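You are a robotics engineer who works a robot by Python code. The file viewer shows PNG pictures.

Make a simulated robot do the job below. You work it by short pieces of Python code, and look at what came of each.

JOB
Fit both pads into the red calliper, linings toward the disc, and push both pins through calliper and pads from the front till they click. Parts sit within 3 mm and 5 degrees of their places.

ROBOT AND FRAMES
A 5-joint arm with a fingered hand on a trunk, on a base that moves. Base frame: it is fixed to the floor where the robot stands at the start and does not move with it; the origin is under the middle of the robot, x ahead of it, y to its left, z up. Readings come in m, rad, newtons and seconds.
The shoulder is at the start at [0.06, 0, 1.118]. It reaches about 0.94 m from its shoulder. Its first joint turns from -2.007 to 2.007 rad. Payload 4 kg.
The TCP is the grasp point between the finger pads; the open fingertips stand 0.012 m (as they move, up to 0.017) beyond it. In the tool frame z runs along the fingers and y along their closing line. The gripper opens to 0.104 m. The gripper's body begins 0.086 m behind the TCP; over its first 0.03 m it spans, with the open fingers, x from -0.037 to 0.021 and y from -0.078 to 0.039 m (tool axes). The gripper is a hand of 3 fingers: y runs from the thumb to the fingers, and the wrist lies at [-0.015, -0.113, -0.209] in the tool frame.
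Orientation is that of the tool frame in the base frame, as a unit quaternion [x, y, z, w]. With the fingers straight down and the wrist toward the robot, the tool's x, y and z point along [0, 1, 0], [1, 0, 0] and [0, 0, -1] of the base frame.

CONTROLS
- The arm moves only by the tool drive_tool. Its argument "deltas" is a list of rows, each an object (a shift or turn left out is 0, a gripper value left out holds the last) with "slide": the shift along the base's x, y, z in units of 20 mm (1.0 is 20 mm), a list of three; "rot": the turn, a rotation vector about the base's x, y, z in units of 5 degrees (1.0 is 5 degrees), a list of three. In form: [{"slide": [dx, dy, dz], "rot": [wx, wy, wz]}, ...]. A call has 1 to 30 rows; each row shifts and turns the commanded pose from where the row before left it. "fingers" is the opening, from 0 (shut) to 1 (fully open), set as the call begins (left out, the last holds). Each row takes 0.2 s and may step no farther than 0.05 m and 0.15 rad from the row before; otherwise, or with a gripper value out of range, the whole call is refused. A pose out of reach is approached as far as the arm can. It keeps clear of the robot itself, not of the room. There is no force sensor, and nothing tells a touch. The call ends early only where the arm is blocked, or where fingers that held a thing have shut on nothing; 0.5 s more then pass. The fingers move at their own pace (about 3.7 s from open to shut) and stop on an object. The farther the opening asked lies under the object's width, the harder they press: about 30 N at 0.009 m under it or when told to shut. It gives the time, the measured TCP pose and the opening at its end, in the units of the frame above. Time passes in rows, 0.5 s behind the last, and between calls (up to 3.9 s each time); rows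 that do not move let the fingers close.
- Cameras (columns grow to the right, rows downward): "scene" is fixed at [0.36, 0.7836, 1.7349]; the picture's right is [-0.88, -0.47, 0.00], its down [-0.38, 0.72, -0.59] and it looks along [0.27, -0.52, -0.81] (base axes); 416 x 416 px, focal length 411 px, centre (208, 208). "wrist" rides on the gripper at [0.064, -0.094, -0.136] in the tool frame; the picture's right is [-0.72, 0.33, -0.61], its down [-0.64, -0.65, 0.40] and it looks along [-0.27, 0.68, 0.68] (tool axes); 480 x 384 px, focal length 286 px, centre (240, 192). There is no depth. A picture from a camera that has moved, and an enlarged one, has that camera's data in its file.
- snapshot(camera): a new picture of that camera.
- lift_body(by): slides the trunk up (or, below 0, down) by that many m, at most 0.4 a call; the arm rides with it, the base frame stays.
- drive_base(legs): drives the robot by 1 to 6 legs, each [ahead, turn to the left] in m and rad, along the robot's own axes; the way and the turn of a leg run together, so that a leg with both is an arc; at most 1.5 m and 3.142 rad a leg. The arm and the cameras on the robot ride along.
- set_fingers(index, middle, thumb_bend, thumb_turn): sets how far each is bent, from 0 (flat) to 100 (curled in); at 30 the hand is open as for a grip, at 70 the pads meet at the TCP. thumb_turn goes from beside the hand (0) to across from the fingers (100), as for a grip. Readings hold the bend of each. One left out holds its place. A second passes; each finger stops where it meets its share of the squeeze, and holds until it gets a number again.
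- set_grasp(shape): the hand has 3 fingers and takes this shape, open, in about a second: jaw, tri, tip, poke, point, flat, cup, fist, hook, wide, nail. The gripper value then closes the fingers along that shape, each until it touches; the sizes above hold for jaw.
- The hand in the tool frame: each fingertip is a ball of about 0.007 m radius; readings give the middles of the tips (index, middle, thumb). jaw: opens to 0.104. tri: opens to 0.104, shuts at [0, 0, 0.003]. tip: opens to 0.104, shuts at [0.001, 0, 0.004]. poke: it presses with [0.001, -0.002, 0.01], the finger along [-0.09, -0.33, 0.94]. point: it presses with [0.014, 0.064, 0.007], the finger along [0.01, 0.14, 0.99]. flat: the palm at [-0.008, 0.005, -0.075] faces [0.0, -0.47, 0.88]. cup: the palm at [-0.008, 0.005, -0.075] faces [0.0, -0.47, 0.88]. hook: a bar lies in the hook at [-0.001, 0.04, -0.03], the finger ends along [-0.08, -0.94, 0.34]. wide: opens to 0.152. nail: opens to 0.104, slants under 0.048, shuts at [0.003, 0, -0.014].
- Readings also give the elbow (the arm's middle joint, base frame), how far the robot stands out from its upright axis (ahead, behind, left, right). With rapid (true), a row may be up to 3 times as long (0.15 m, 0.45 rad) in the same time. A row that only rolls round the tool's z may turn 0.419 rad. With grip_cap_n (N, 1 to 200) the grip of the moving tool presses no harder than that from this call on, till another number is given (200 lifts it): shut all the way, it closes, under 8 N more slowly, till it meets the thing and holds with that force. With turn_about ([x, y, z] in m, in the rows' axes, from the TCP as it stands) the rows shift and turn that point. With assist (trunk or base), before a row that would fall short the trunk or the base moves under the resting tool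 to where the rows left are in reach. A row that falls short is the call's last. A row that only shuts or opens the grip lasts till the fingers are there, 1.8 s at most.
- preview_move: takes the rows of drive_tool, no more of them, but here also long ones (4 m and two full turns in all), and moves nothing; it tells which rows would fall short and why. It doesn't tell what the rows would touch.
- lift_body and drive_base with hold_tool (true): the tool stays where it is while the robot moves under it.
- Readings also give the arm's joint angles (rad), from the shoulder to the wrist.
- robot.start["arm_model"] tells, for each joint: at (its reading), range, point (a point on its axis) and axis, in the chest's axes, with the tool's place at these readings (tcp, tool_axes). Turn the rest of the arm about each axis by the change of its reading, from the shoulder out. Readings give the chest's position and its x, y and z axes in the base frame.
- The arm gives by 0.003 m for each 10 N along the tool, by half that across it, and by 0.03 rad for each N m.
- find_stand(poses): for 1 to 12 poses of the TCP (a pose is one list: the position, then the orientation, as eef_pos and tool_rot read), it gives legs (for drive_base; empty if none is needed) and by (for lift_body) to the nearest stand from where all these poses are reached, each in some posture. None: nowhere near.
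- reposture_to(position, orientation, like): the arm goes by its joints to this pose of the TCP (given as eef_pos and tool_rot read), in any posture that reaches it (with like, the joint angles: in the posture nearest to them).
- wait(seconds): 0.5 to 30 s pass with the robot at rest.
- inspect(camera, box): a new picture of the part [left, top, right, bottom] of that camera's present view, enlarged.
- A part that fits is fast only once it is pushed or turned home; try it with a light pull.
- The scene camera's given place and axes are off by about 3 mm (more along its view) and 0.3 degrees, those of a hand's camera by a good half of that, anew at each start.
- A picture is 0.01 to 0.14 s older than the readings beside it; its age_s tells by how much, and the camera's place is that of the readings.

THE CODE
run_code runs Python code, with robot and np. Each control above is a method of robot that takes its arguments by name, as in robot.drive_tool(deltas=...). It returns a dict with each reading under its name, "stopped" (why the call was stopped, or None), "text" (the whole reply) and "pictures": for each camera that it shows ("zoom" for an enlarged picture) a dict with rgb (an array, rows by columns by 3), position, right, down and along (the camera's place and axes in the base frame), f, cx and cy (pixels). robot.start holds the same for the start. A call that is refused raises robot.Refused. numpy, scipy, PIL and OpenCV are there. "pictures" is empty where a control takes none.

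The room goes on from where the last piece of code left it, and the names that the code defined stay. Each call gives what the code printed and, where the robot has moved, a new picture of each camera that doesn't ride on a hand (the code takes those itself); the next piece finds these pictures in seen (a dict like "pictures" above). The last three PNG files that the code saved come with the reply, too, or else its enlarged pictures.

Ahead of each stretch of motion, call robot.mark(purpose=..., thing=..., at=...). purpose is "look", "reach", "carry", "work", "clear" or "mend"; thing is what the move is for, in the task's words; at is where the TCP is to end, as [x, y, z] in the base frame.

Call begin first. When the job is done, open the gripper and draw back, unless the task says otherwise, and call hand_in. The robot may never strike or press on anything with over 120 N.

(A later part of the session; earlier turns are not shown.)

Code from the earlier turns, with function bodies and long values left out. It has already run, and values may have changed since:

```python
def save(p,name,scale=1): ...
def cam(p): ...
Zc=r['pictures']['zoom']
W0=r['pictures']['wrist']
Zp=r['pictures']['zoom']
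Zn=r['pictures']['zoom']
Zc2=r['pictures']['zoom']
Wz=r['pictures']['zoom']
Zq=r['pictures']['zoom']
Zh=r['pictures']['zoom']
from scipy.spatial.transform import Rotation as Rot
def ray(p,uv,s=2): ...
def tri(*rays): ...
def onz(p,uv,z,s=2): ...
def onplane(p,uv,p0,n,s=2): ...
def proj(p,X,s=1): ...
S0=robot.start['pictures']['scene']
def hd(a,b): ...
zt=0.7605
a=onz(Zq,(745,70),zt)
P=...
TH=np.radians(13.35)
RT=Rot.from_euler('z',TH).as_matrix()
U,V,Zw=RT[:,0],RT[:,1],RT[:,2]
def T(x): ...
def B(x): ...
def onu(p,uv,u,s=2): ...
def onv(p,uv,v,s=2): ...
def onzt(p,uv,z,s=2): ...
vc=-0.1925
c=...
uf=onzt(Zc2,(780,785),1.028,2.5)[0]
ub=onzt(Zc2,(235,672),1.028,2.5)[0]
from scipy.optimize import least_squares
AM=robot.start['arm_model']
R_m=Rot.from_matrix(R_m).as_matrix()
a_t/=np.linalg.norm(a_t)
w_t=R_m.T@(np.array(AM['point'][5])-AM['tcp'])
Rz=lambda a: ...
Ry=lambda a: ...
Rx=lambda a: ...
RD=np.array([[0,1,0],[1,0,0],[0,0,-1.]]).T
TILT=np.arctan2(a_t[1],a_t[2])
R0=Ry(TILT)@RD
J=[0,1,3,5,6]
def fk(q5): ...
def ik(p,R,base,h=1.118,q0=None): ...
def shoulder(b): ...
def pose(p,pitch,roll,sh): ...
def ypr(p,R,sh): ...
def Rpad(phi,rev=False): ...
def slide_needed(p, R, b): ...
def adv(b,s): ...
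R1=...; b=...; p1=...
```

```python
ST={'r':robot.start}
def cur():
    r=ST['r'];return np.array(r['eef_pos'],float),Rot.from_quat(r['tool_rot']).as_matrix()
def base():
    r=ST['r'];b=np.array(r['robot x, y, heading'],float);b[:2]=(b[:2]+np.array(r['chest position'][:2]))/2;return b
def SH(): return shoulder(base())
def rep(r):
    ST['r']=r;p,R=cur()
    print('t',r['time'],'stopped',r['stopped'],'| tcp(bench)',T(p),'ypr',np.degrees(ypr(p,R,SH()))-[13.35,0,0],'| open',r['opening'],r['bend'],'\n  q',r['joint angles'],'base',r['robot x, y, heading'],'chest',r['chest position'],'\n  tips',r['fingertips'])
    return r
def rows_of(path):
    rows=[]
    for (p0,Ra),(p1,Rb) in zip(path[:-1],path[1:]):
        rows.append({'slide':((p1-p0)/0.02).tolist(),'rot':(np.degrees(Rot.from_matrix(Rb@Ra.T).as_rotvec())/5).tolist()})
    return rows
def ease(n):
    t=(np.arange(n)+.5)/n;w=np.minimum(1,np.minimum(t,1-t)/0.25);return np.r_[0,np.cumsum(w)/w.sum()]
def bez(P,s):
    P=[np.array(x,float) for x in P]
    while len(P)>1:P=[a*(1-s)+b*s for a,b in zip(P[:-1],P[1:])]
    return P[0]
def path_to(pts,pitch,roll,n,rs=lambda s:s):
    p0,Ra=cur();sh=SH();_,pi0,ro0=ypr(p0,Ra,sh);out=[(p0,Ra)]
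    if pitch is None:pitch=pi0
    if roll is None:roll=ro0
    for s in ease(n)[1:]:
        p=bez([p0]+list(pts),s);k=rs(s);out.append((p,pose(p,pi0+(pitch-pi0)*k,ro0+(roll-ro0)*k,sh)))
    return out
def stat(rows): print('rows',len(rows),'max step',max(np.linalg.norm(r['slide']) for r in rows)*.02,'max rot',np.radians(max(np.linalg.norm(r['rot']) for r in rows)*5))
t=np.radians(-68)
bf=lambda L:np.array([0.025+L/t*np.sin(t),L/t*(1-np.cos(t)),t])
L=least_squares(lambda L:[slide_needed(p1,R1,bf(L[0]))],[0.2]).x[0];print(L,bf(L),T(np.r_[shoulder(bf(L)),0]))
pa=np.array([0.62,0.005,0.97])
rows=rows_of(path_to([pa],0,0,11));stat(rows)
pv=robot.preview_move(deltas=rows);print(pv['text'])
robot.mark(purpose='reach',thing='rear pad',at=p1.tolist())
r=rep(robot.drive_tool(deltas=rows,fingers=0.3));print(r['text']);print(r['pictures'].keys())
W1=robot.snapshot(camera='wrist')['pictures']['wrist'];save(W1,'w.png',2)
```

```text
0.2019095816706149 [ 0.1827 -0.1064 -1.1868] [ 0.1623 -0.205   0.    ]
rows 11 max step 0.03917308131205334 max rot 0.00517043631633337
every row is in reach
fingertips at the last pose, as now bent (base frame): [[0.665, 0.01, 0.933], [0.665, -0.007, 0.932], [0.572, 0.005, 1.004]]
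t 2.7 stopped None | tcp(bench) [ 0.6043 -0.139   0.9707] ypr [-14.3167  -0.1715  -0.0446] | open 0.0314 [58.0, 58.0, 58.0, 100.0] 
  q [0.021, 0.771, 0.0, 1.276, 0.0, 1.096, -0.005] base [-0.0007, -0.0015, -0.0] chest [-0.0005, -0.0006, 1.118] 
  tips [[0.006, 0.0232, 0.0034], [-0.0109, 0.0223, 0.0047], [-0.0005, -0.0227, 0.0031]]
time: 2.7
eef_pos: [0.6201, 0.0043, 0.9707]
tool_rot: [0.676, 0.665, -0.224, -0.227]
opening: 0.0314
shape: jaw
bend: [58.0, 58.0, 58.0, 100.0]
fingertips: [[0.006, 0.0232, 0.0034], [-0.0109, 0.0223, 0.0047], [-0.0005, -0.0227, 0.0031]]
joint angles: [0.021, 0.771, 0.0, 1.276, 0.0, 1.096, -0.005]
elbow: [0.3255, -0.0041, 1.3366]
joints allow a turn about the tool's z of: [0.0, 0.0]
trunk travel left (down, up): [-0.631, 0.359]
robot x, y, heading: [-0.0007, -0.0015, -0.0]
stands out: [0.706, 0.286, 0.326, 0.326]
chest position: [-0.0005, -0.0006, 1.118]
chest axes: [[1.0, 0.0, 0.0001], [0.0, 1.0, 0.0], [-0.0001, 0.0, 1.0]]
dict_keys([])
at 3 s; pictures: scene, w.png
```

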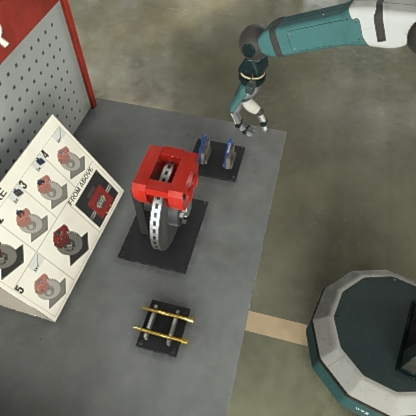

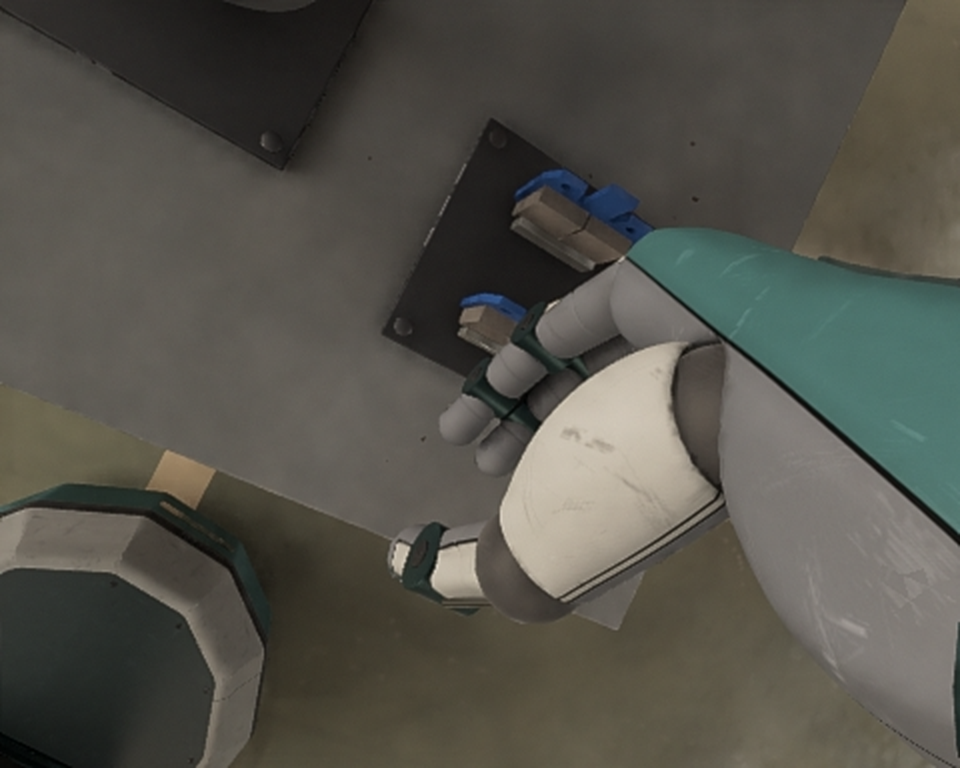

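```python
p,R=cur();print('cam in tool',R.T@(W1['position']-p),R.T@W1['right'],R.T@W1['down'],R.T@W1['along'])
p_,R_=np.array(robot.start['eef_pos']),Rot.from_quat(robot.start['tool_rot']).as_matrix();print(R_.T@(W0['position']-p_),R_.T@W0['right'],R_.T@W0['down'],R_.T@W0['along'])
def zoom(camera,X,size,name=None,scale=2):
    full=robot.snapshot(camera=camera)['pictures'][camera];c=proj(full,X);H,Wd=full['rgb'].shape[:2]
    w=size*Wd/H;l=int(np.clip(c[0]-w/2,0,Wd-w));t=int(np.clip(c[1]-size/2,0,H-size))
    z=robot.inspect(camera=camera,box=[l,t,int(l+w),t+size])['pictures']['zoom'];z['tcp']=cur()
    if name: save(z,name,scale)
    return z
W1z=zoom('wrist',B([0.76,-0.185,0.80]),128,'w1z.png')
S1z=zoom('scene',p+[0,0,0.02],70,'s1z.png')
r=rep(robot.drive_base(legs=[[0.025,0],[float(L),float(t)]],hold_tool=True));print(r['text'])
print('needed',slide_needed(p1,R1,base()),T(np.r_[SH(),0]))
```

```text
cam in tool [ 0.0633 -0.0956 -0.1359] [-0.7196  0.3253 -0.6134] [-0.6408 -0.6512  0.4064] [-0.2672  0.6857  0.6771]
[ 0.0622 -0.0936 -0.1354] [-0.7189  0.3274 -0.6131] [-0.6413 -0.6529  0.4032] [-0.2683  0.6831  0.6793]
t 13.8 stopped None | tcp(bench) [ 0.6012 -0.155   0.9715] ypr [ 3.6103 -0.0354 19.7034] | open 0.0314 [58.0, 58.0, 58.0, 100.0] 
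  q [-1.508, 0.449, 0.0, 1.827, 0.0, 0.867, 0.335] base [0.182, -0.1136, -1.219] chest [0.1795, -0.1083, 1.1169] 
  tips [[0.006, 0.0232, 0.0034], [-0.0109, 0.0223, 0.0047], [-0.0005, -0.0227, 0.0031]]
time: 13.8
eef_pos: [0.6207, -0.012, 0.9715]
tool_rot: [0.686, 0.654, -0.219, -0.23]
opening: 0.0314
shape: jaw
bend: [58.0, 58.0, 58.0, 100.0]
fingertips: [[0.006, 0.0232, 0.0034], [-0.0109, 0.0223, 0.0047], [-0.0005, -0.0227, 0.0031]]
joint angles: [-1.508, 0.449, 0.0, 1.827, 0.0, 0.867, 0.335]
elbow: [0.3736, -0.1138, 1.4081]
trunk travel left (down, up): [-0.631, 0.359]
robot x, y, heading: [0.182, -0.1136, -1.219]
stands out: [0.286, 0.286, 0.53, 0.326]
chest position: [0.1795, -0.1083, 1.1169]
chest axes: [[0.3444, -0.9388, 0.0003], [0.9388, 0.3444, -0.0002], [0.0001, 0.0003, 1.0]]
needed -0.004262135501329578 [ 0.1574 -0.2093  0.    ]
at 14 s; pictures: scene, w1z.png, s1z.png
```

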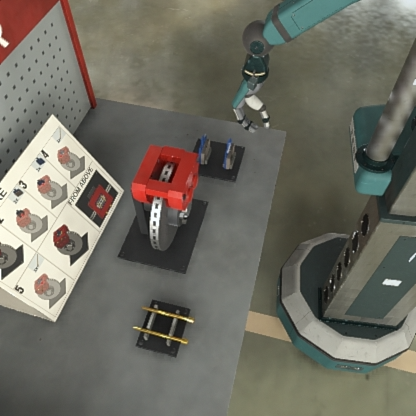

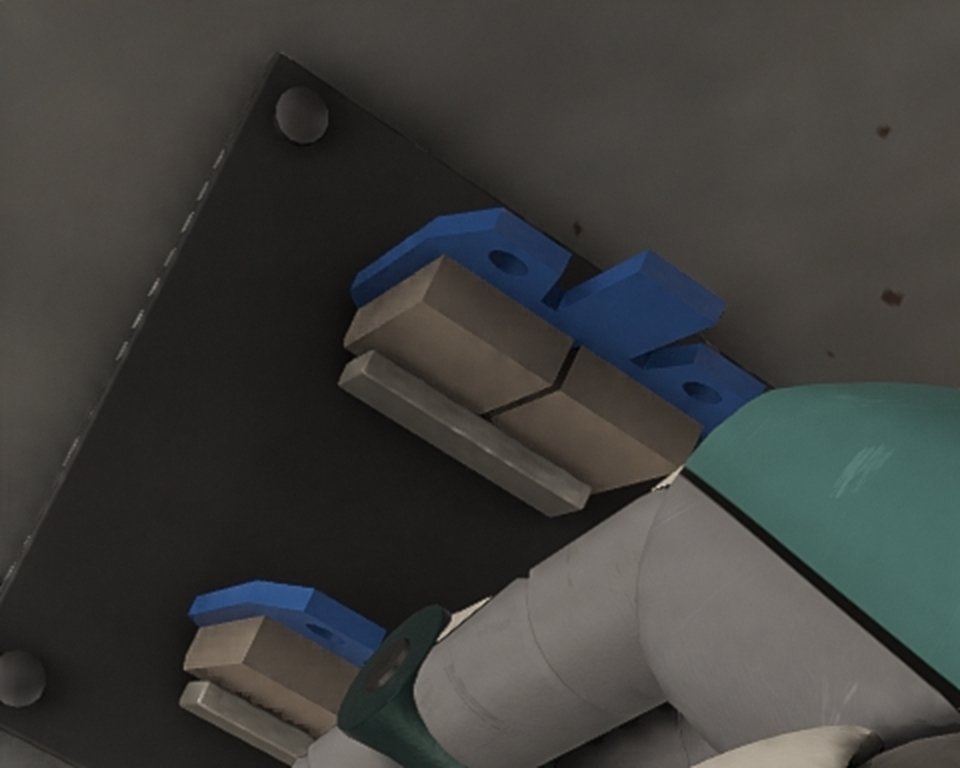

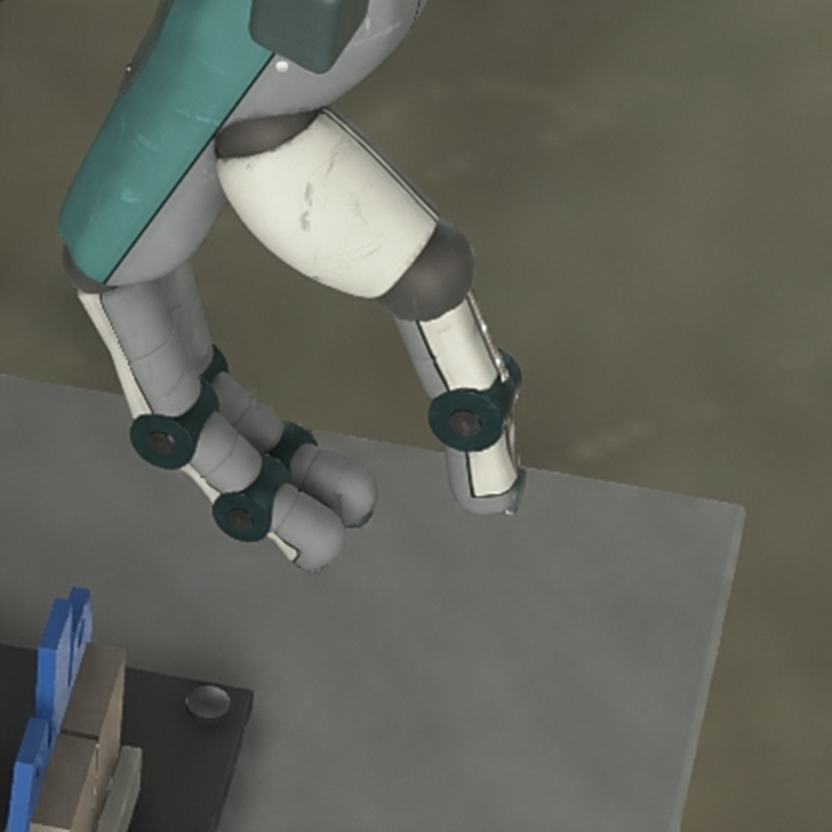

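```python
def base():
    r=ST['r'];c=r['chest position'];ax=r['chest axes'];return np.array([c[0],c[1],np.arctan2(ax[0][1],ax[0][0])])
def fkw(r):
    q=np.array(r['joint angles'])[J];p,R=fk(q);Rc=np.array(r['chest axes']).T
    return Rc@p+r['chest position'],Rc@R
def camR(p): return np.array([p['right'],p['down'],p['along']]).T
W2=robot.snapshot(camera='wrist')['pictures']['wrist'];save(W2,'w.png',2)
p,R=cur();pf,Rf=fkw(ST['r']);print(p,pf,np.degrees(Rot.from_matrix(Rf@R.T).as_rotvec()))
print('cam in tool',R.T@(W2['position']-p),Rf.T@(W2['position']-pf),(R.T@camR(W2)).T)
print('needed',slide_needed(p1,R1,base()),T(np.r_[SH(),0]))
for n,a,b in [('tab L front',(642,275),(237,223)),('tab L back',(648,250),(219,220)),('tab R front',(717,325),(254,176)),('tab R back',(724,302),(236,173)),('holeL',(508,263),(221,340)),('holeR',(701,392),(269,212)),('groove',(556,390),(282,313)),('lining L',(423,303),(251,403)),('spotA',(891,297),(56,173)),('spotB',(830,354),(120,208))]:
    x,e=tri(ray(W1z,a),ray(Zp,b));print(n,T(x),e)
print('outline',np.array([onu(W1z,uv,0.7703) for uv in [(496,228),(564,280),(427,236),(357,306),(693,364),(508,263),(701,392)]]))
```

```text
[ 0.6207 -0.012   0.9715] [ 0.6208 -0.0127  0.9697] [-0.062   0.0228  0.0991]
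cam in tool [ 0.0646 -0.0939 -0.1359] [ 0.0651 -0.0951 -0.1374] [[-0.7179  0.3273 -0.6144]
 [-0.6424 -0.6515  0.4036]
 [-0.2682  0.6844  0.6779]]
needed -0.0013761051889839293 [ 0.1567 -0.2064  0.    ]
tab L front [ 0.771  -0.186   0.8532] [0.0008 0.0008]
tab L back [ 0.7752 -0.1847  0.8543] [0.0006 0.0006]
tab R front [ 0.7712 -0.2036  0.8531] [0.0008 0.0008]
tab R back [ 0.7756 -0.2028  0.8536] [0.0006 0.0006]
holeL [ 0.7714 -0.17    0.8269] [0.0009 0.0009]
holeR [ 0.7714 -0.2185  0.8263] [0.0009 0.0009]
groove [ 0.7613 -0.1951  0.8138] [0.0003 0.0003]
lining L [ 0.7611 -0.1616  0.8145] [0.0006 0.0006]
spotA [ 0.8513 -0.2846  0.7595] [0.001 0.001]
spotB [ 0.8302 -0.2764  0.7587] [0.0009 0.0009]
outline [[ 0.7703 -0.1614  0.8403]
 [ 0.7703 -0.1784  0.8381]
 [ 0.7703 -0.1548  0.8218]
 [ 0.7703 -0.1591  0.7735]
 [ 0.7703 -0.2093  0.8387]
 [ 0.7703 -0.1691  0.8312]
 [ 0.7703 -0.217   0.8306]]
at 14 s; pictures: w.png
```

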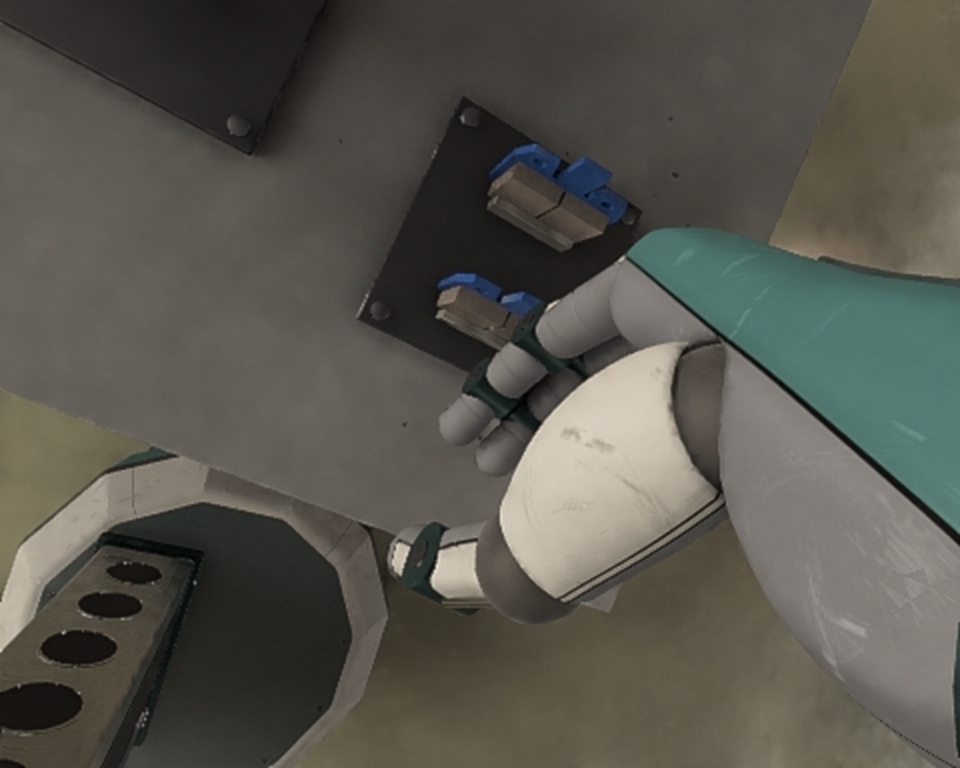

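```python
W2z=zoom('wrist',B([0.76,-0.185,0.80]),128)
g1=B([0.773,-0.192,0.849])
robot.mark(purpose='reach',thing='rear pad',at=g1.tolist())
rows=rows_of(path_to([B([0.70,-0.185,0.96]),B([0.773,-0.192,0.94]),B([0.773,-0.192,0.870])],TILT,0,12,rs=lambda s:min(1,s/0.85)));stat(rows)
print(robot.preview_move(deltas=rows)['text'])
r=rep(robot.drive_tool(deltas=rows))
p,R=cur();print(T(fkw(r)[0]),RT.T@R)
W3z=zoom('wrist',p+[0,0,-0.02],150,'wz.png')
S3z=zoom('scene',p+[0,0,-0.01],70,'sz.png')
```

```text
rows 12 max step 0.02971570213135797 max rot 0.09549394267551603
every row is in reach
fingertips at the last pose, as now bent (base frame): [[0.817, 0.002, 0.866], [0.82, -0.014, 0.866], [0.774, -0.014, 0.867]]
t 16.7 stopped None | tcp(bench) [ 0.7717 -0.1919  0.8698] ypr [ 0.0103 36.7544  0.0689] | open 0.0314 [58.0, 58.0, 58.0, 100.0] 
  q [-1.449, 0.754, 0.0, 1.74, 0.0, 0.005, 0.0] base [0.182, -0.1135, -1.218] chest [0.1795, -0.1085, 1.1169] 
  tips [[0.006, 0.0232, 0.0034], [-0.0109, 0.0223, 0.0047], [-0.0005, -0.0227, 0.0031]]
[ 0.7728 -0.1931  0.8689] [[ 0.002   1.     -0.0044]
 [ 1.     -0.002  -0.0009]
 [-0.0009 -0.0044 -1.    ]]
at 17 s; pictures: scene, wz.png, sz.png
```

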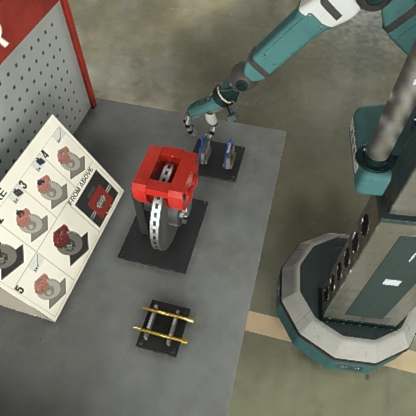

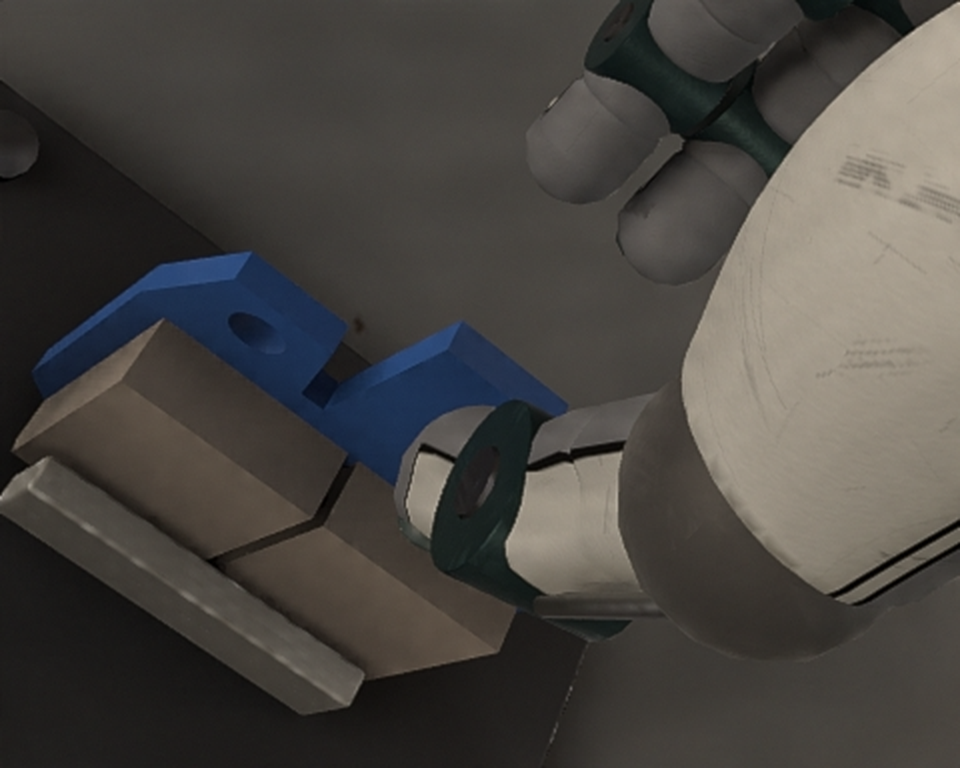

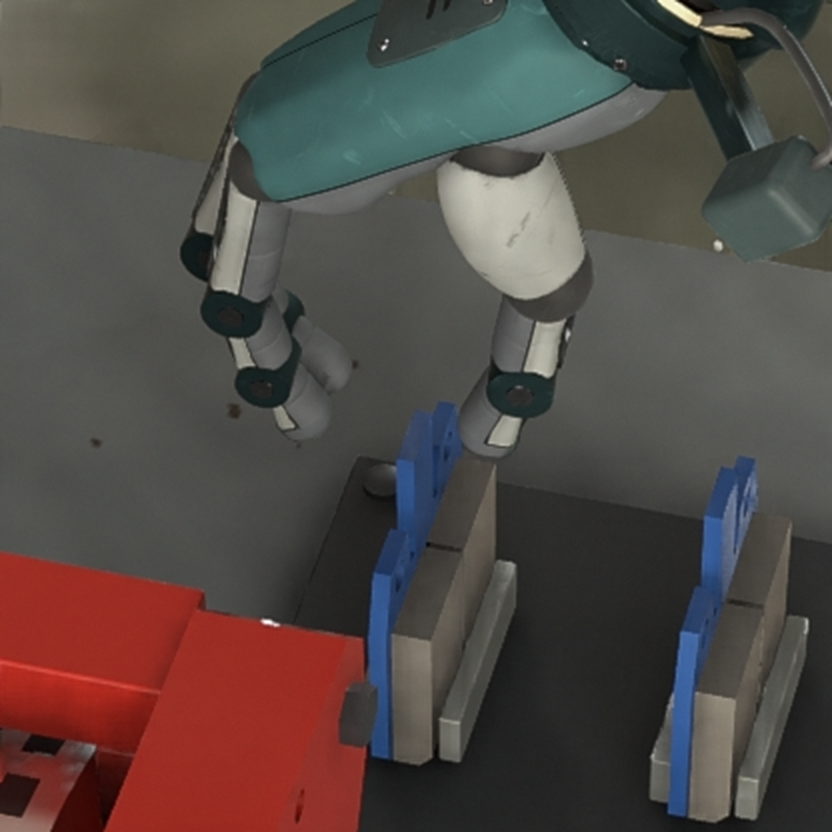

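```python
p,R=cur()
for n,a,b in [('index',(578,150),(305,413)),('middle',(668,232),(326,368)),('thumb',(465,475),(487,430)),('tab L back',(462,321),(398,459)),('tab L front',(448,351),(415,462)),('tab R back',(568,408),(414,411)),('holeL',(256,333),(399,578)),('lining L',(122,380),(430,641))]:
    x,e=tri(ray(W3z,a),ray(S3z,b));print(n,T(x),R.T@(x-p),e)
tips=np.array(ST['r']['fingertips'])@R.T+p
print(proj(W3z,tips,2),proj(S3z,tips,2))
print('cam in tool',R.T@(W3z['position']-p),(R.T@camR(W3z)).T)
for n,a,b in [('tab L back',(462,321),(648,250)),('tab L front',(448,351),(642,275)),('tab R back',(568,408),(724,302)),('holeL',(256,333),(508,263))]:
    x,e=tri(ray(W3z,a),ray(W1z,b));print(n,T(x),R.T@(x-p),e)
```

```text
index [ 0.7981 -0.1823  0.8659] [0.0096 0.0265 0.0038] [0.0001 0.0001]
middle [ 0.7973 -0.1991  0.8661] [-0.0071  0.0257  0.0036] [0.0001 0.0001]
thumb [ 0.7521 -0.1877  0.866 ] [ 0.0041 -0.0196  0.0039] [0.0001 0.0001]
tab L back [ 0.7742 -0.1832  0.8548] [0.0087 0.0026 0.015 ] [0. 0.]
tab L front [ 0.7698 -0.1835  0.8545] [ 0.0084 -0.0018  0.0153] [0. 0.]
tab R back [ 0.7751 -0.2025  0.8529] [-0.0107  0.0035  0.0169] [0.0002 0.0002]
holeL [ 0.7702 -0.168   0.828 ] [ 0.0239 -0.0014  0.0417] [0.0001 0.0001]
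lining L [ 0.7595 -0.1589  0.8169] [ 0.033 -0.012  0.053] [0.0003 0.0003]
[[590.0711 184.2227]
 [674.4408 270.6469]
 [489.646  521.3814]] [[320.8402 404.3346]
 [342.321  363.3966]
 [503.4523 417.6252]]
cam in tool [ 0.0645 -0.0931 -0.1361] [[-0.7199  0.3268 -0.6123]
 [-0.6403 -0.653   0.4044]
 [-0.2676  0.6832  0.6793]]
tab L back [ 0.7812 -0.188   0.844 ] [0.0039 0.0096 0.0257] [0.0008 0.0008]
tab L front [ 0.7756 -0.1881  0.8454] [0.0038 0.004  0.0243] [0.0012 0.0012]
tab R back [ 0.7866 -0.2117  0.8341] [-0.0197  0.0152  0.0357] [0. 0.]
holeL [ 0.7648 -0.1657  0.8406] [ 0.0262 -0.0068  0.0292] [0.0011 0.0011]
at 17 s; pictures: none, as the robot has not moved
```

```python
def chk(Wp,Sp,tcp,pairs):
    p,R=tcp
    for n,a,b in pairs:
        x,e=tri(ray(Wp,a),ray(Sp,b));print(n,T(x),R.T@(x-p),e)
chk(W0,Zh,(p_,R_),[('index',(495,356),(247,729)),('thumb',(355,700),(706,682))])
chk(W1,S1z,S1z['tcp'],[('index',(460,424),(311,538)),('middle',(496,456),(347,494)),('thumb',(416,552),(484,482))])
Wf=robot.snapshot(camera='wrist')['pictures']['wrist'];save(Wf,'w.png',2);print(cam(Wf),cam(W3z))
print(proj(Wf,tips,2))
```

```text
index [ 0.3407 -0.0557  0.9235] [ 0.0086  0.0582 -0.0004] [0. 0.]
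thumb [ 0.2437 -0.0402  0.9904] [ 0.0011 -0.0604  0.0008] [0.0002 0.0002]
index [ 0.6239 -0.135   0.9538] [0.0087 0.0245 0.0026] [0.0002 0.0002]
middle [ 0.619  -0.1519  0.953 ] [-0.0089  0.0246  0.0036] [0.0001 0.0001]
thumb [ 0.587  -0.1304  0.9838] [ 0.004 -0.023  0.001] [0.0001 0.0001]
{'position': array([0.6903, 0.0332, 1.0062]), 'right': array([ 0.4854, -0.6248,  0.6115]), 'down': array([-0.4907, -0.7736, -0.401 ]), 'along': array([ 0.7236, -0.1054, -0.682 ]), 'f': 286.1, 'cx': 240.0, 'cy': 192.0, 'age_s': 0.045} {'position': array([0.6903, 0.0332, 1.0062]), 'right': array([ 0.4854, -0.6248,  0.6115]), 'down': array([-0.4907, -0.7736, -0.401 ]), 'along': array([ 0.7236, -0.1054, -0.682 ]), 'f': 732.3, 'cx': 315.5, 'cy': 23.0, 'age_s': 0.045, 'tcp': (array([ 0.7951, -0.0085,  0.8698]), array([[-0.2289,  0.9734, -0.0041],
       [ 0.9734,  0.2289, -0.0019],
       [-0.0009, -0.0044, -1.    ]]))}
[[464.0096 438.0018]
 [496.9717 471.7666]
 [424.7748 569.7253]]
at 17 s; pictures: w.png
```

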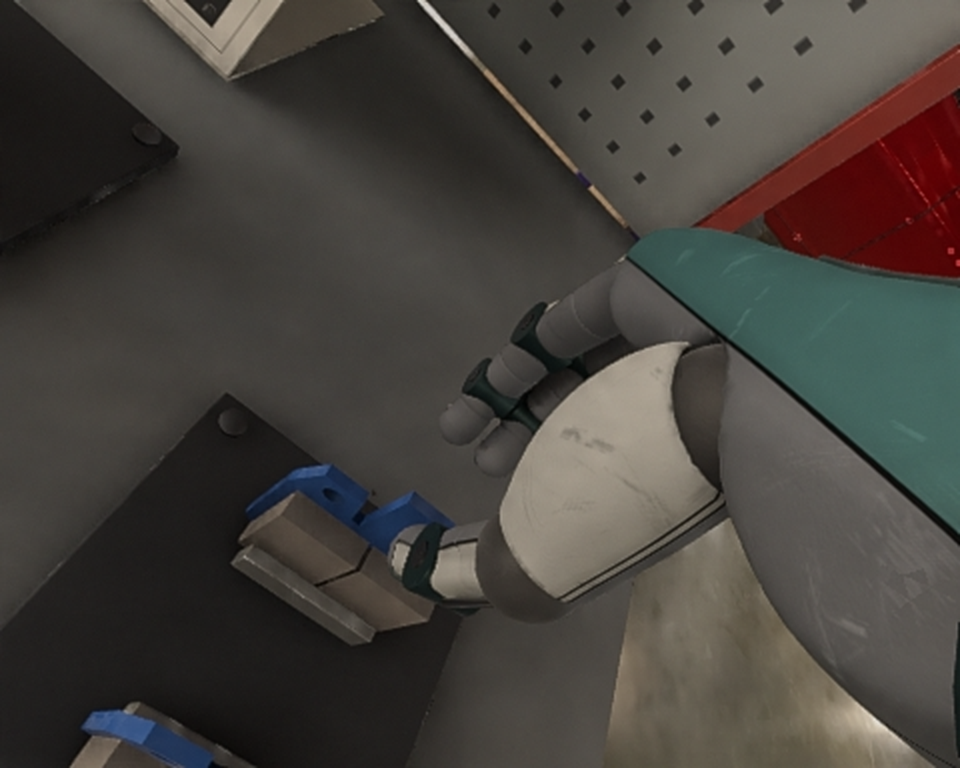

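```python
STOPS={};OBS=[]
def addstop(k,tcp,wp): STOPS[k]=dict(p=tcp[0],R=tcp[1],cp=np.array(wp['position']),cR=Rot.from_matrix(camR(wp)).as_matrix())
addstop(0,(p_,R_),W0);addstop(1,W1z['tcp'],W1z);addstop(2,W2z['tcp'],W2z);addstop(3,W3z['tcp'],W3z)
def nrm(pic,uv,s): return np.array([(uv[0]/s-pic['cx'])/pic['f'],(uv[1]/s-pic['cy'])/pic['f']])
def ob(c,k,pic,d,s=2,px=1.5):
    # c: 'w' or 's'; k: stop; d: name->uv ; names that begin with 't:' ride with the tool
    for n,uv in d.items():
        OBS[:]=[o for o in OBS if not(o[0]==c and o[1]==k and o[2]==n)]
        OBS.append((c,k,n,nrm(pic,uv,s),px/s/pic['f']))
PRI={}
for n,x in zip('imt',robot.start['fingertips']):PRI['t:%s30'%n]=(np.array(x),0.0007)
for n,x in zip('imt',ST['r']['fingertips']):PRI['t:%s58'%n]=(np.array(x),0.0007)
ob('w',0,W0,{'t:i30':(495,356),'t:t30':(355,700)},px=2);ob('s',0,Zh,{'t:i30':(247,729),'t:t30':(706,682)},px=3)
ob('w',1,W3z,{'t:i58':(578,150),'t:m58':(668,232),'t:t58':(465,475)},px=3)
ob('s',1,S1z,{'t:i58':(311,538),'t:m58':(347,494),'t:t58':(484,482)},px=2.5)
ob('s',3,S3z,{'t:i58':(305,413),'t:m58':(326,368),'t:t58':(487,430)},px=2.5)
ob('s',0,Zh,{'t:led':(624.5,436.5)},px=1);ob('s',1,S1z,{'t:led':(281.5,66.5)},px=1);ob('s',3,S3z,{'t:led':(718,245)},px=1)
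PRI['t:led']=(np.array([0.064,-0.094,-0.136]),0.03)
ob('w',0,Wz,{'spot1':(387,567),'spot2':(177,465),'spot3':(71.5,521)});ob('s',0,Zq,{'spot1':(408,358.5),'spot2':(414.5,490.5),'spot3':(481.5,543)},px=1)
ob('w',1,W1,{'spot2':(423,438.5)},px=.7);ob('w',2,W2,{'spot2':(404.5,424.5),'spotA':(675,175),'spotC':(670,118)},px=.7)
ob('w',1,W1z,{'tabLf':(642,275),'tabLb':(648,250),'tabRb':(724,302),'holeL':(508,263),'linL':(423,303),'spotA':(891,297),'spotB':(830,354),'spotC':(883,131),'spotD':(577,228)})
ob('s',0,Zp,{'tabLf':(237,223),'tabLb':(219,220),'tabRb':(236,173),'holeL':(221,340),'linL':(251,403),'spotA':(56,173),'spotB':(120,208),'spotC':(176.5,126)})
ob('w',3,W3z,{'tabLf':(448,351),'tabLb':(462,321),'tabRb':(568,408),'holeL':(256,333),'linL':(122,380),'spotD':(359,324)},px=2)
RS0=Rot.from_matrix(camR(S0)).as_matrix();PS0=np.array(S0['position'])
CAL={};EXTRA=[]
ex=lambda v:Rot.from_rotvec(v).as_matrix();lg=lambda M:Rot.from_matrix(M).as_rotvec()
def bundle(verbose=True):
    ks=list(STOPS);ns=sorted({o[2] for o in OBS})
    mp=np.array([0.064,-0.094,-0.136]);mR=Rot.from_matrix([s['R'].T@s['cR'] for s in STOPS.values()]).mean().as_matrix()
    X0=[]
    for n in ns:
        if n in CAL.get('L',{}):X0.append(CAL['L'][n]);continue
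        if n in PRI:X0.append(PRI[n][0]);continue
        rs=[]
        for c,k,m,xy,sg in OBS:
            if m!=n:continue
            o,Rc=(PS0,RS0) if c=='s' else (STOPS[k]['cp'],STOPS[k]['cR']);d=Rc@np.r_[xy,1];d/=np.linalg.norm(d)
            if n[:2]=='t:':o=STOPS[k]['R'].T@(o-STOPS[k]['p']);d=STOPS[k]['R'].T@d
            rs.append((o,d))
        X0.append(tri(*rs)[0])
    X0=np.array(X0)
    def unpack(x):
        C=dict(sp=PS0+x[:3],sR=ex(x[3:6])@RS0,mp=mp+x[6:9],mR=ex(x[9:12])@mR,P={})
        for i,k in enumerate(ks):C['P'][k]=(STOPS[k]['p']+x[12+6*i:15+6*i],ex(x[15+6*i:18+6*i])@STOPS[k]['R'])
        C['L']=dict(zip(ns,X0+x[12+6*len(ks):].reshape(-1,3)));return C
    def rob(C):
        out=[]
        for c,k,n,xy,sg in OBS:
            p,R=C['P'][k];X=C['L'][n]
            if n[:2]=='t:':X=p+R@X
            q=C['sR'].T@(X-C['sp']) if c=='s' else C['mR'].T@(R.T@(X-p)-C['mp'])
            out.append((q[:2]/q[2]-xy)/sg)
        return np.array(out)
    def f(x):
        C=unpack(x);r=[RS0.T@x[:3]/[.003,.003,.005],x[3:6]/.0052,x[6:9]/.002,x[9:12]/.003,rob(C).ravel()]
        for i,k in enumerate(ks):
            p,R=C['P'][k];s=STOPS[k]
            r+=[x[12+6*i:15+6*i]/.0007,x[15+6*i:18+6*i]/.0015,(p+R@mp-s['cp'])/.0007,lg(R@mR@s['cR'].T)/.0015]
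        for n in ns:
            if n in PRI:r.append((C['L'][n]-PRI[n][0])/PRI[n][1])
        zs=np.array([C['L'][n][2] for n in ns if n[:4]=='spot']);r.append((zs-zs.mean())/.0002)
        for e in EXTRA:r.append(np.atleast_1d(e(C['L'])))
        return np.concatenate(r)
    s=least_squares(f,np.zeros(12+6*len(ks)+3*len(ns)),x_scale=.001,loss='soft_l1',f_scale=2)
    CAL.update(unpack(s.x))
    if verbose:
        print('cost',s.cost,'scene',s.x[:3],np.degrees(s.x[3:6]),'mount',s.x[6:9],np.degrees(s.x[9:12]))
        for o,e in zip(OBS,rob(CAL)):
            if abs(e).max()>2.5:print(' outlier',o[:3],e)
def show(*pre):
    for n,x in CAL['L'].items():
        if not pre or n.startswith(pre):print(n,x if n[:2]=='t:' else T(x))
bundle();show();print(T(CAL['P'][3][0]))
```

```text
cost 466.03576679637877 scene [-0.0017 -0.0046 -0.0034] [-0.0304 -0.0917 -0.0557] mount [-0.0041 -0.0003  0.0025] [ 0.1334 -0.0403 -0.0166]
 outlier ('s', 0, 'spotC') [-170.1168   51.4504]
holeL [ 0.7679 -0.1724  0.827 ]
linL [ 0.7575 -0.1636  0.8152]
spot1 [ 0.6102 -0.2301  0.7603]
spot2 [ 0.5985 -0.178   0.7603]
spot3 [ 0.5753 -0.1627  0.7603]
spotA [ 0.847  -0.2862  0.7603]
spotB [ 0.8257 -0.2774  0.7603]
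spotC [ 0.8804 -0.2649  0.7605]
spotD [ 0.8158 -0.2036  0.7603]
t:i30 [0.006  0.0581 0.0027]
t:i58 [0.006  0.0232 0.0037]
t:led [ 0.0735 -0.094  -0.136 ]
t:m58 [-0.0109  0.0226  0.0044]
t:t30 [-0.0008 -0.0609  0.0019]
t:t58 [ 0.0005 -0.0227  0.0033]
tabLb [ 0.7717 -0.187   0.8542]
tabLf [ 0.7673 -0.1876  0.8539]
tabRb [ 0.7721 -0.2054  0.8531]
[ 0.7721 -0.1919  0.8693]
at 17 s; pictures: none, as the robot has not moved
```

```python
OBS[:]=[o for o in OBS if o[:3]!=('s',0,'spotC')]
ob('s',3,S3z,{'spotC':(96,442)})
bundle();show();print(T(CAL['P'][3][0]),RT.T@CAL['P'][3][1])
```

```text
cost 26.16027889325472 scene [-0.0011 -0.0048 -0.003 ] [ 0.0099 -0.1168 -0.1241] mount [-0.0041 -0.0003  0.0025] [ 0.1213 -0.0652 -0.0195]
holeL [ 0.7679 -0.1723  0.8273]
linL [ 0.7575 -0.1636  0.8154]
spot1 [ 0.6103 -0.2305  0.7597]
spot2 [ 0.5986 -0.1783  0.7597]
spot3 [ 0.5754 -0.163   0.7597]
spotA [ 0.8474 -0.2867  0.7597]
spotB [ 0.8261 -0.2779  0.7597]
spotC [ 0.8815 -0.2649  0.7597]
spotD [ 0.8162 -0.2038  0.7597]
t:i30 [0.0061 0.0581 0.0027]
t:i58 [0.006  0.0232 0.0037]
t:led [ 0.0735 -0.094  -0.1361]
t:m58 [-0.0109  0.0226  0.0043]
t:t30 [-0.0008 -0.0608  0.002 ]
t:t58 [ 0.0005 -0.0227  0.0033]
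tabLb [ 0.7716 -0.1869  0.8545]
tabLf [ 0.7673 -0.1876  0.8542]
tabRb [ 0.772  -0.2053  0.8534]
[ 0.7721 -0.1919  0.8695] [[ 0.0025  1.     -0.0054]
 [ 1.     -0.0025 -0.0007]
 [-0.0007 -0.0054 -1.    ]]
at 17 s; pictures: none, as the robot has not moved
```

```python
def go(target_b,k=None,pitch=None,roll=None,n=4,via=(),hold=0,rs=lambda s:s,**kw):
    # target in bench axes; k: the fitted stop that stands for the present pose
    p,R=cur();off=(p-CAL['P'][k][0]) if k is not None else 0
    rows=rows_of(path_to([B(x)+off for x in list(via)+[target_b]],pitch,roll,n,rs))+[{'slide':[0,0,0]}]*hold;stat(rows)
    pv=robot.preview_move(deltas=rows)['text']
    if not pv.startswith('every row'):raise RuntimeError(pv)
    return rep(robot.drive_tool(deltas=rows,**kw))
def grip(f,**kw): return rep(robot.drive_tool(deltas=[{'slide':[0,0,0]}],fingers=f,**kw))
go([0.7697,-0.194,0.8498],3,via=[[0.7697,-0.194,0.862]],n=4)
grip(0)
p,R=cur()
W4z=zoom('wrist',p+[0,0,-0.02],150,'wz.png')
S4z=zoom('scene',p+[0,0,0.01],70,'sz.png')
```

```text
rows 4 max step 0.007118703053027973 max rot 0.001748349189528546
t 17.8 stopped None | tcp(bench) [ 0.77  -0.195  0.851] ypr [-0.2883 36.8258 -0.1674] | open 0.0314 [58.0, 58.0, 58.0, 100.0] 
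  q [-1.445, 0.792, 0.0, 1.74, 0.0, -0.033, -0.002] base [0.182, -0.1135, -1.218] chest [0.1796, -0.1085, 1.1169] 
  tips [[0.006, 0.0232, 0.0034], [-0.0109, 0.0223, 0.0047], [-0.0005, -0.0227, 0.0031]]
t 20.5 stopped None | tcp(bench) [ 0.7696 -0.1954  0.8505] ypr [-0.3133 36.8973 -0.2414] | open 0.0 [71.0, 71.0, 67.0, 100.0] 
  q [-1.445, 0.792, 0.0, 1.744, 0.0, -0.038, -0.005] base [0.182, -0.1135, -1.218] chest [0.1799, -0.1083, 1.1169] 
  tips [[0.0051, 0.0036, 0.0031], [-0.0109, 0.0041, 0.004], [-0.0001, -0.0094, 0.0016]]
at 20 s; pictures: scene, wz.png, sz.png
```

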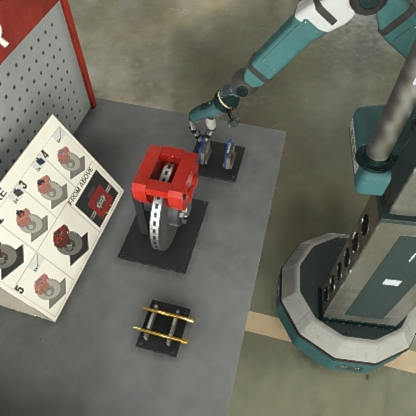

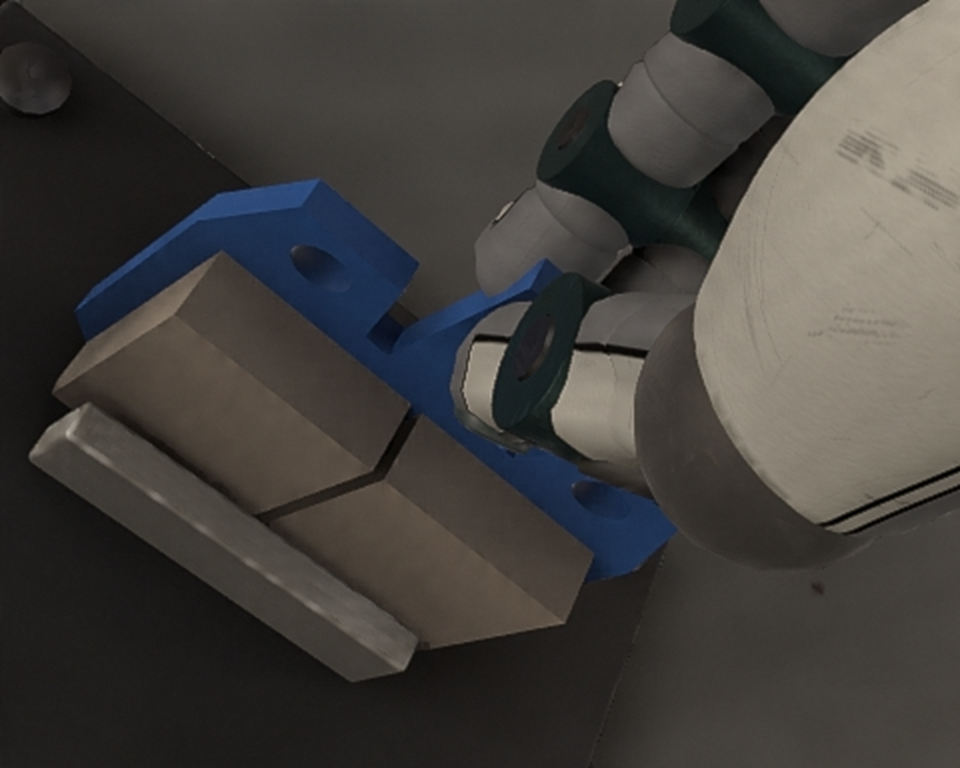

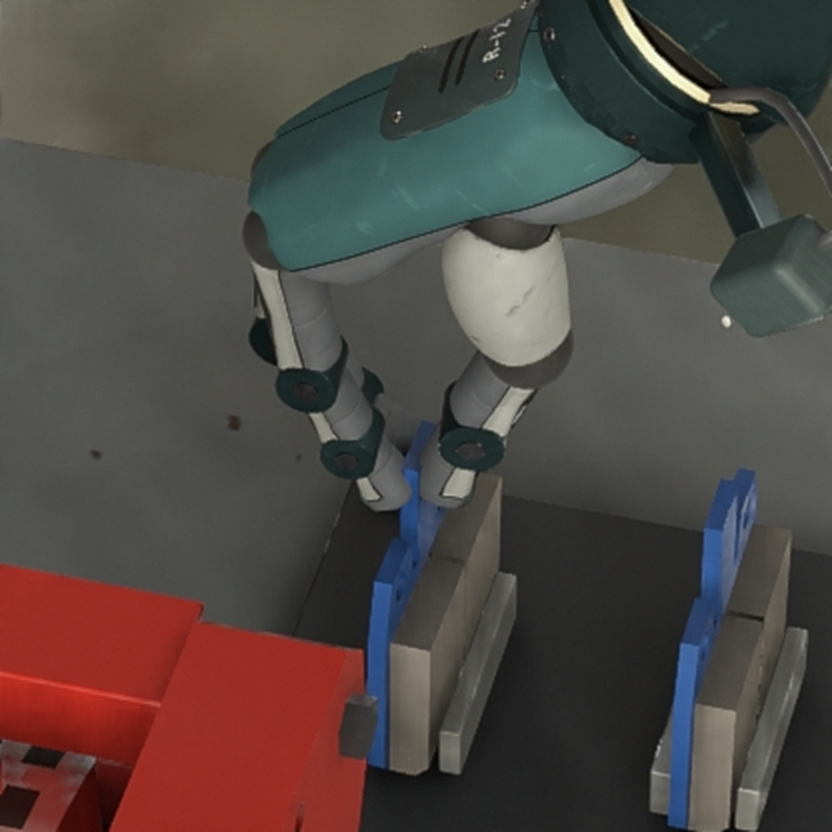

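```python
robot.mark(purpose='carry',thing='rear pad',at=B([0.804,0.096,1.041]).tolist())
p,R=cur()
go(T(p)+[0,0,0.028],n=4)
p,R=cur()
W5z=zoom('wrist',p+[0,0,-0.02],150,'wz.png')
S5z=zoom('scene',p+[0,0,0.01],70,'sz.png')
```

```text
rows 4 max step 0.009333333333333416 max rot 0.0015800183021999592
t 21.6 stopped None | tcp(bench) [ 0.771  -0.1943  0.879 ] ypr [-0.1917 36.8257 -0.0182] | open 0.0 [71.0, 71.0, 67.0, 100.0] 
  q [-1.445, 0.73, 0.0, 1.756, 0.0, 0.014, -0.003] base [0.182, -0.1136, -1.218] chest [0.1799, -0.1084, 1.1169] 
  tips [[0.0051, 0.0036, 0.0031], [-0.0105, 0.0036, 0.0037], [-0.0001, -0.0094, 0.0016]]
at 22 s; pictures: scene, wz.png, sz.png
```

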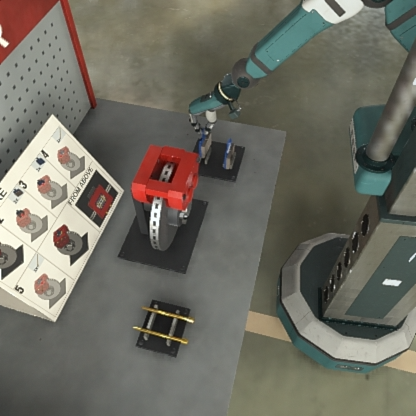

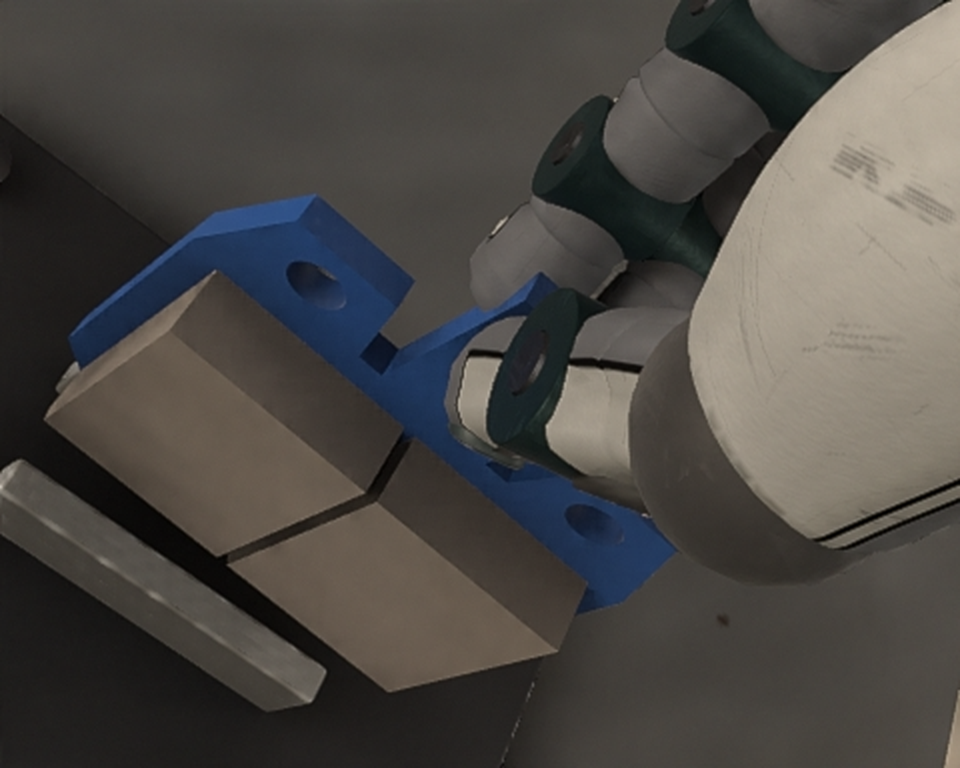

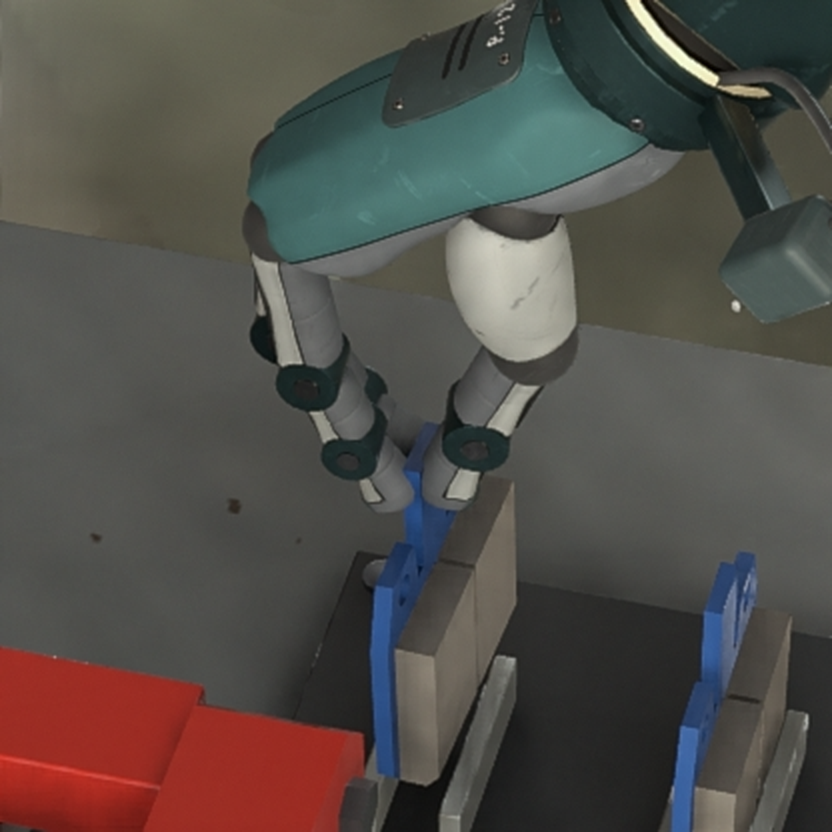

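```python
addstop(5,W5z['tcp'],W5z);addstop(4,W4z['tcp'],W4z)
ob('s',4,S4z,{'t:led':(726.5,321.5)},px=1);ob('s',5,S5z,{'t:led':(735.5,305.5)},px=1)
ob('s',0,Zp,{'spotE':(176.5,126)});ob('w',4,W4z,{'spotE':(817,588)},px=2);ob('w',5,W5z,{'spotE':(723,620)},px=2)
bundle()
def cc(pic,k=None):
    d=dict(pic)
    if k is None:o,Rc=CAL['sp'],CAL['sR']
    else:
        p,R=CAL['P'][k] if not isinstance(k,tuple) else k;o,Rc=p+R@CAL['mp'],R@CAL['mR']
    d.update(position=o,right=Rc[:,0],down=Rc[:,1],along=Rc[:,2]);return d
PM=dict(tb=.0047,tl=.0105,wl=.0328,lt=-.038,lb=-.082,wlb=.0328,hb=.0243,hc=-.027,eo=.031,ei=.0145,ec=-.0135,tw=.009,sb=.038,sc=-.035,bb=.033,bc=-.086)
def padpts(m):
    P={}
    for s,g in (('L',1),('R',-1)):
        for f,a in (('f',0),('b',m['tb'])):
            P['tab'+s+f]=(a,g*m['tw'],0);P['eo'+s+f]=(a,g*m['eo'],m['ec']);P['ei'+s+f]=(a,g*m['ei'],m['ec'])
            P['sh'+s+f]=(a,g*m['sb'],m['sc']);P['bo'+s+f]=(a,g*m['bb'],m['bc']);P['ho'+s+f]=(a,g*m['hb'],m['hc'])
        P['lt'+s+'f']=(-m['tl'],g*m['wl'],m['lt']);P['lt'+s+'b']=(0,g*m['wl'],m['lt']);P['lb'+s+'f']=(-m['tl'],g*m['wlb'],m['lb']);P['lb'+s+'b']=(0,g*m['wlb'],m['lb'])
    return {k:np.array(v) for k,v in P.items()}
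oA=[(cc(W3z,3),dict(tabLf=(448,351),tabLb=(462,321),tabRb=(568,408),hoLf=(256,333),ltLf=(122,380),ltLb=(164,319),lbLf=(13,448),ltRf=(498,651),eoLf=(236,280),eoLb=(251,251),eiLf=(333,354),eiLb=(347,326),shLf=(146,289),shLb=(159,266),boLb=(33,373))),
(cc(S3z),dict(ltLf=(430,641),ltLb=(393,635),ltRf=(495,463),tabLb=(398,459),tabLf=(415,462),tabRb=(414,411),tabRf=(432,414),eoLb=(374,573),eoLf=(392,576),eiLb=(390,530),eiLf=(407,533),eoRb=(439,402),eoRf=(456,405),boLb=(372,755),boLf=(390,758)))]
oB=[(cc(W5z,5),dict(tabLb=(540,271),tabLf=(527,302),hoLf=(316,285),hoRf=(595,523),ltLf=(171,332),ltLb=(215,269),lbLf=(45,417),ltRf=(557,651),ltRb=(588,583),lbRf=(389,692),eoLf=(299,223),eoLb=(314,194),eiLf=(399,312),eiLb=(414,281),shLf=(200,237),shLb=(214,213),boLb=(69,338))),
(cc(S5z),dict(ltLf=(434,657),ltLb=(397,649),ltRf=(514,483),lbRf=(516,603),lbLf=(439,778),eoLb=(378,585),eoLf=(395,589),eiLb=(396,543),eiLf=(414,546),boLb=(379,773),boLf=(397,777)))]
def padres(x,P,obs): 
    Rp=RT@ex(x[3:6]);return np.concatenate([proj(c,B(x[:3])+Rp@P[n],2)-uv for c,d in obs for n,uv in d.items()])
keys=list(PM);m0=np.array([PM[k] for k in keys])
def f(x):
    P=padpts(dict(zip(keys,x[12:])));return np.r_[padres(x[:6],P,oA),padres(x[6:12],P,oB),(x[12:]-m0)/.005]
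s=least_squares(f,np.r_[.767,-.196,.854,0,0,0,.767,-.196,.882,0,0,0,m0],x_scale=.001,loss='soft_l1',f_scale=2)
PM=dict(zip(keys,s.x[12:]));print({k:round(v*1000,1) for k,v in PM.items()},np.std(s.fun),abs(s.fun).max())
print('rack',s.x[:3],np.degrees(s.x[3:6]),'held',s.x[6:9],np.degrees(s.x[9:12]))
p,R=CAL['P'][5];HP=(R.T@(B(s.x[6:9])-p),R.T@RT@ex(s.x[9:12]));print(T(p),HP)
```

```text
cost 33.20386193958185 scene [-0.0011 -0.0041 -0.0029] [-0.0142 -0.123  -0.1301] mount [-0.004  -0.0004  0.0024] [ 0.1067 -0.059  -0.0201]
{'tb': np.float64(4.3), 'tl': np.float64(10.2), 'wl': np.float64(33.0), 'lt': np.float64(-37.8), 'lb': np.float64(-80.3), 'wlb': np.float64(33.0), 'hb': np.float64(24.1), 'hc': np.float64(-25.5), 'eo': np.float64(32.0), 'ei': np.float64(16.1), 'ec': np.float64(-18.0), 'tw': np.float64(9.0), 'sb': np.float64(37.9), 'sc': np.float64(-34.6), 'bb': np.float64(35.5), 'bc': np.float64(-83.0)} 2.679065665500401 18.33493515069324
rack [ 0.7678 -0.1965  0.8537] [ 0.2416  0.3376 -0.2423] held [ 0.7659 -0.1972  0.8826] [ 0.1858  1.4156 -3.2303]
[ 0.7699 -0.1949  0.8782] (array([-0.0023, -0.004 , -0.0043]), array([[-0.0518,  0.9986, -0.0066],
       [ 0.9984,  0.052 ,  0.0219],
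       [ 0.0222, -0.0055, -0.9997]]))
at 22 s; pictures: none, as the robot has not moved
```

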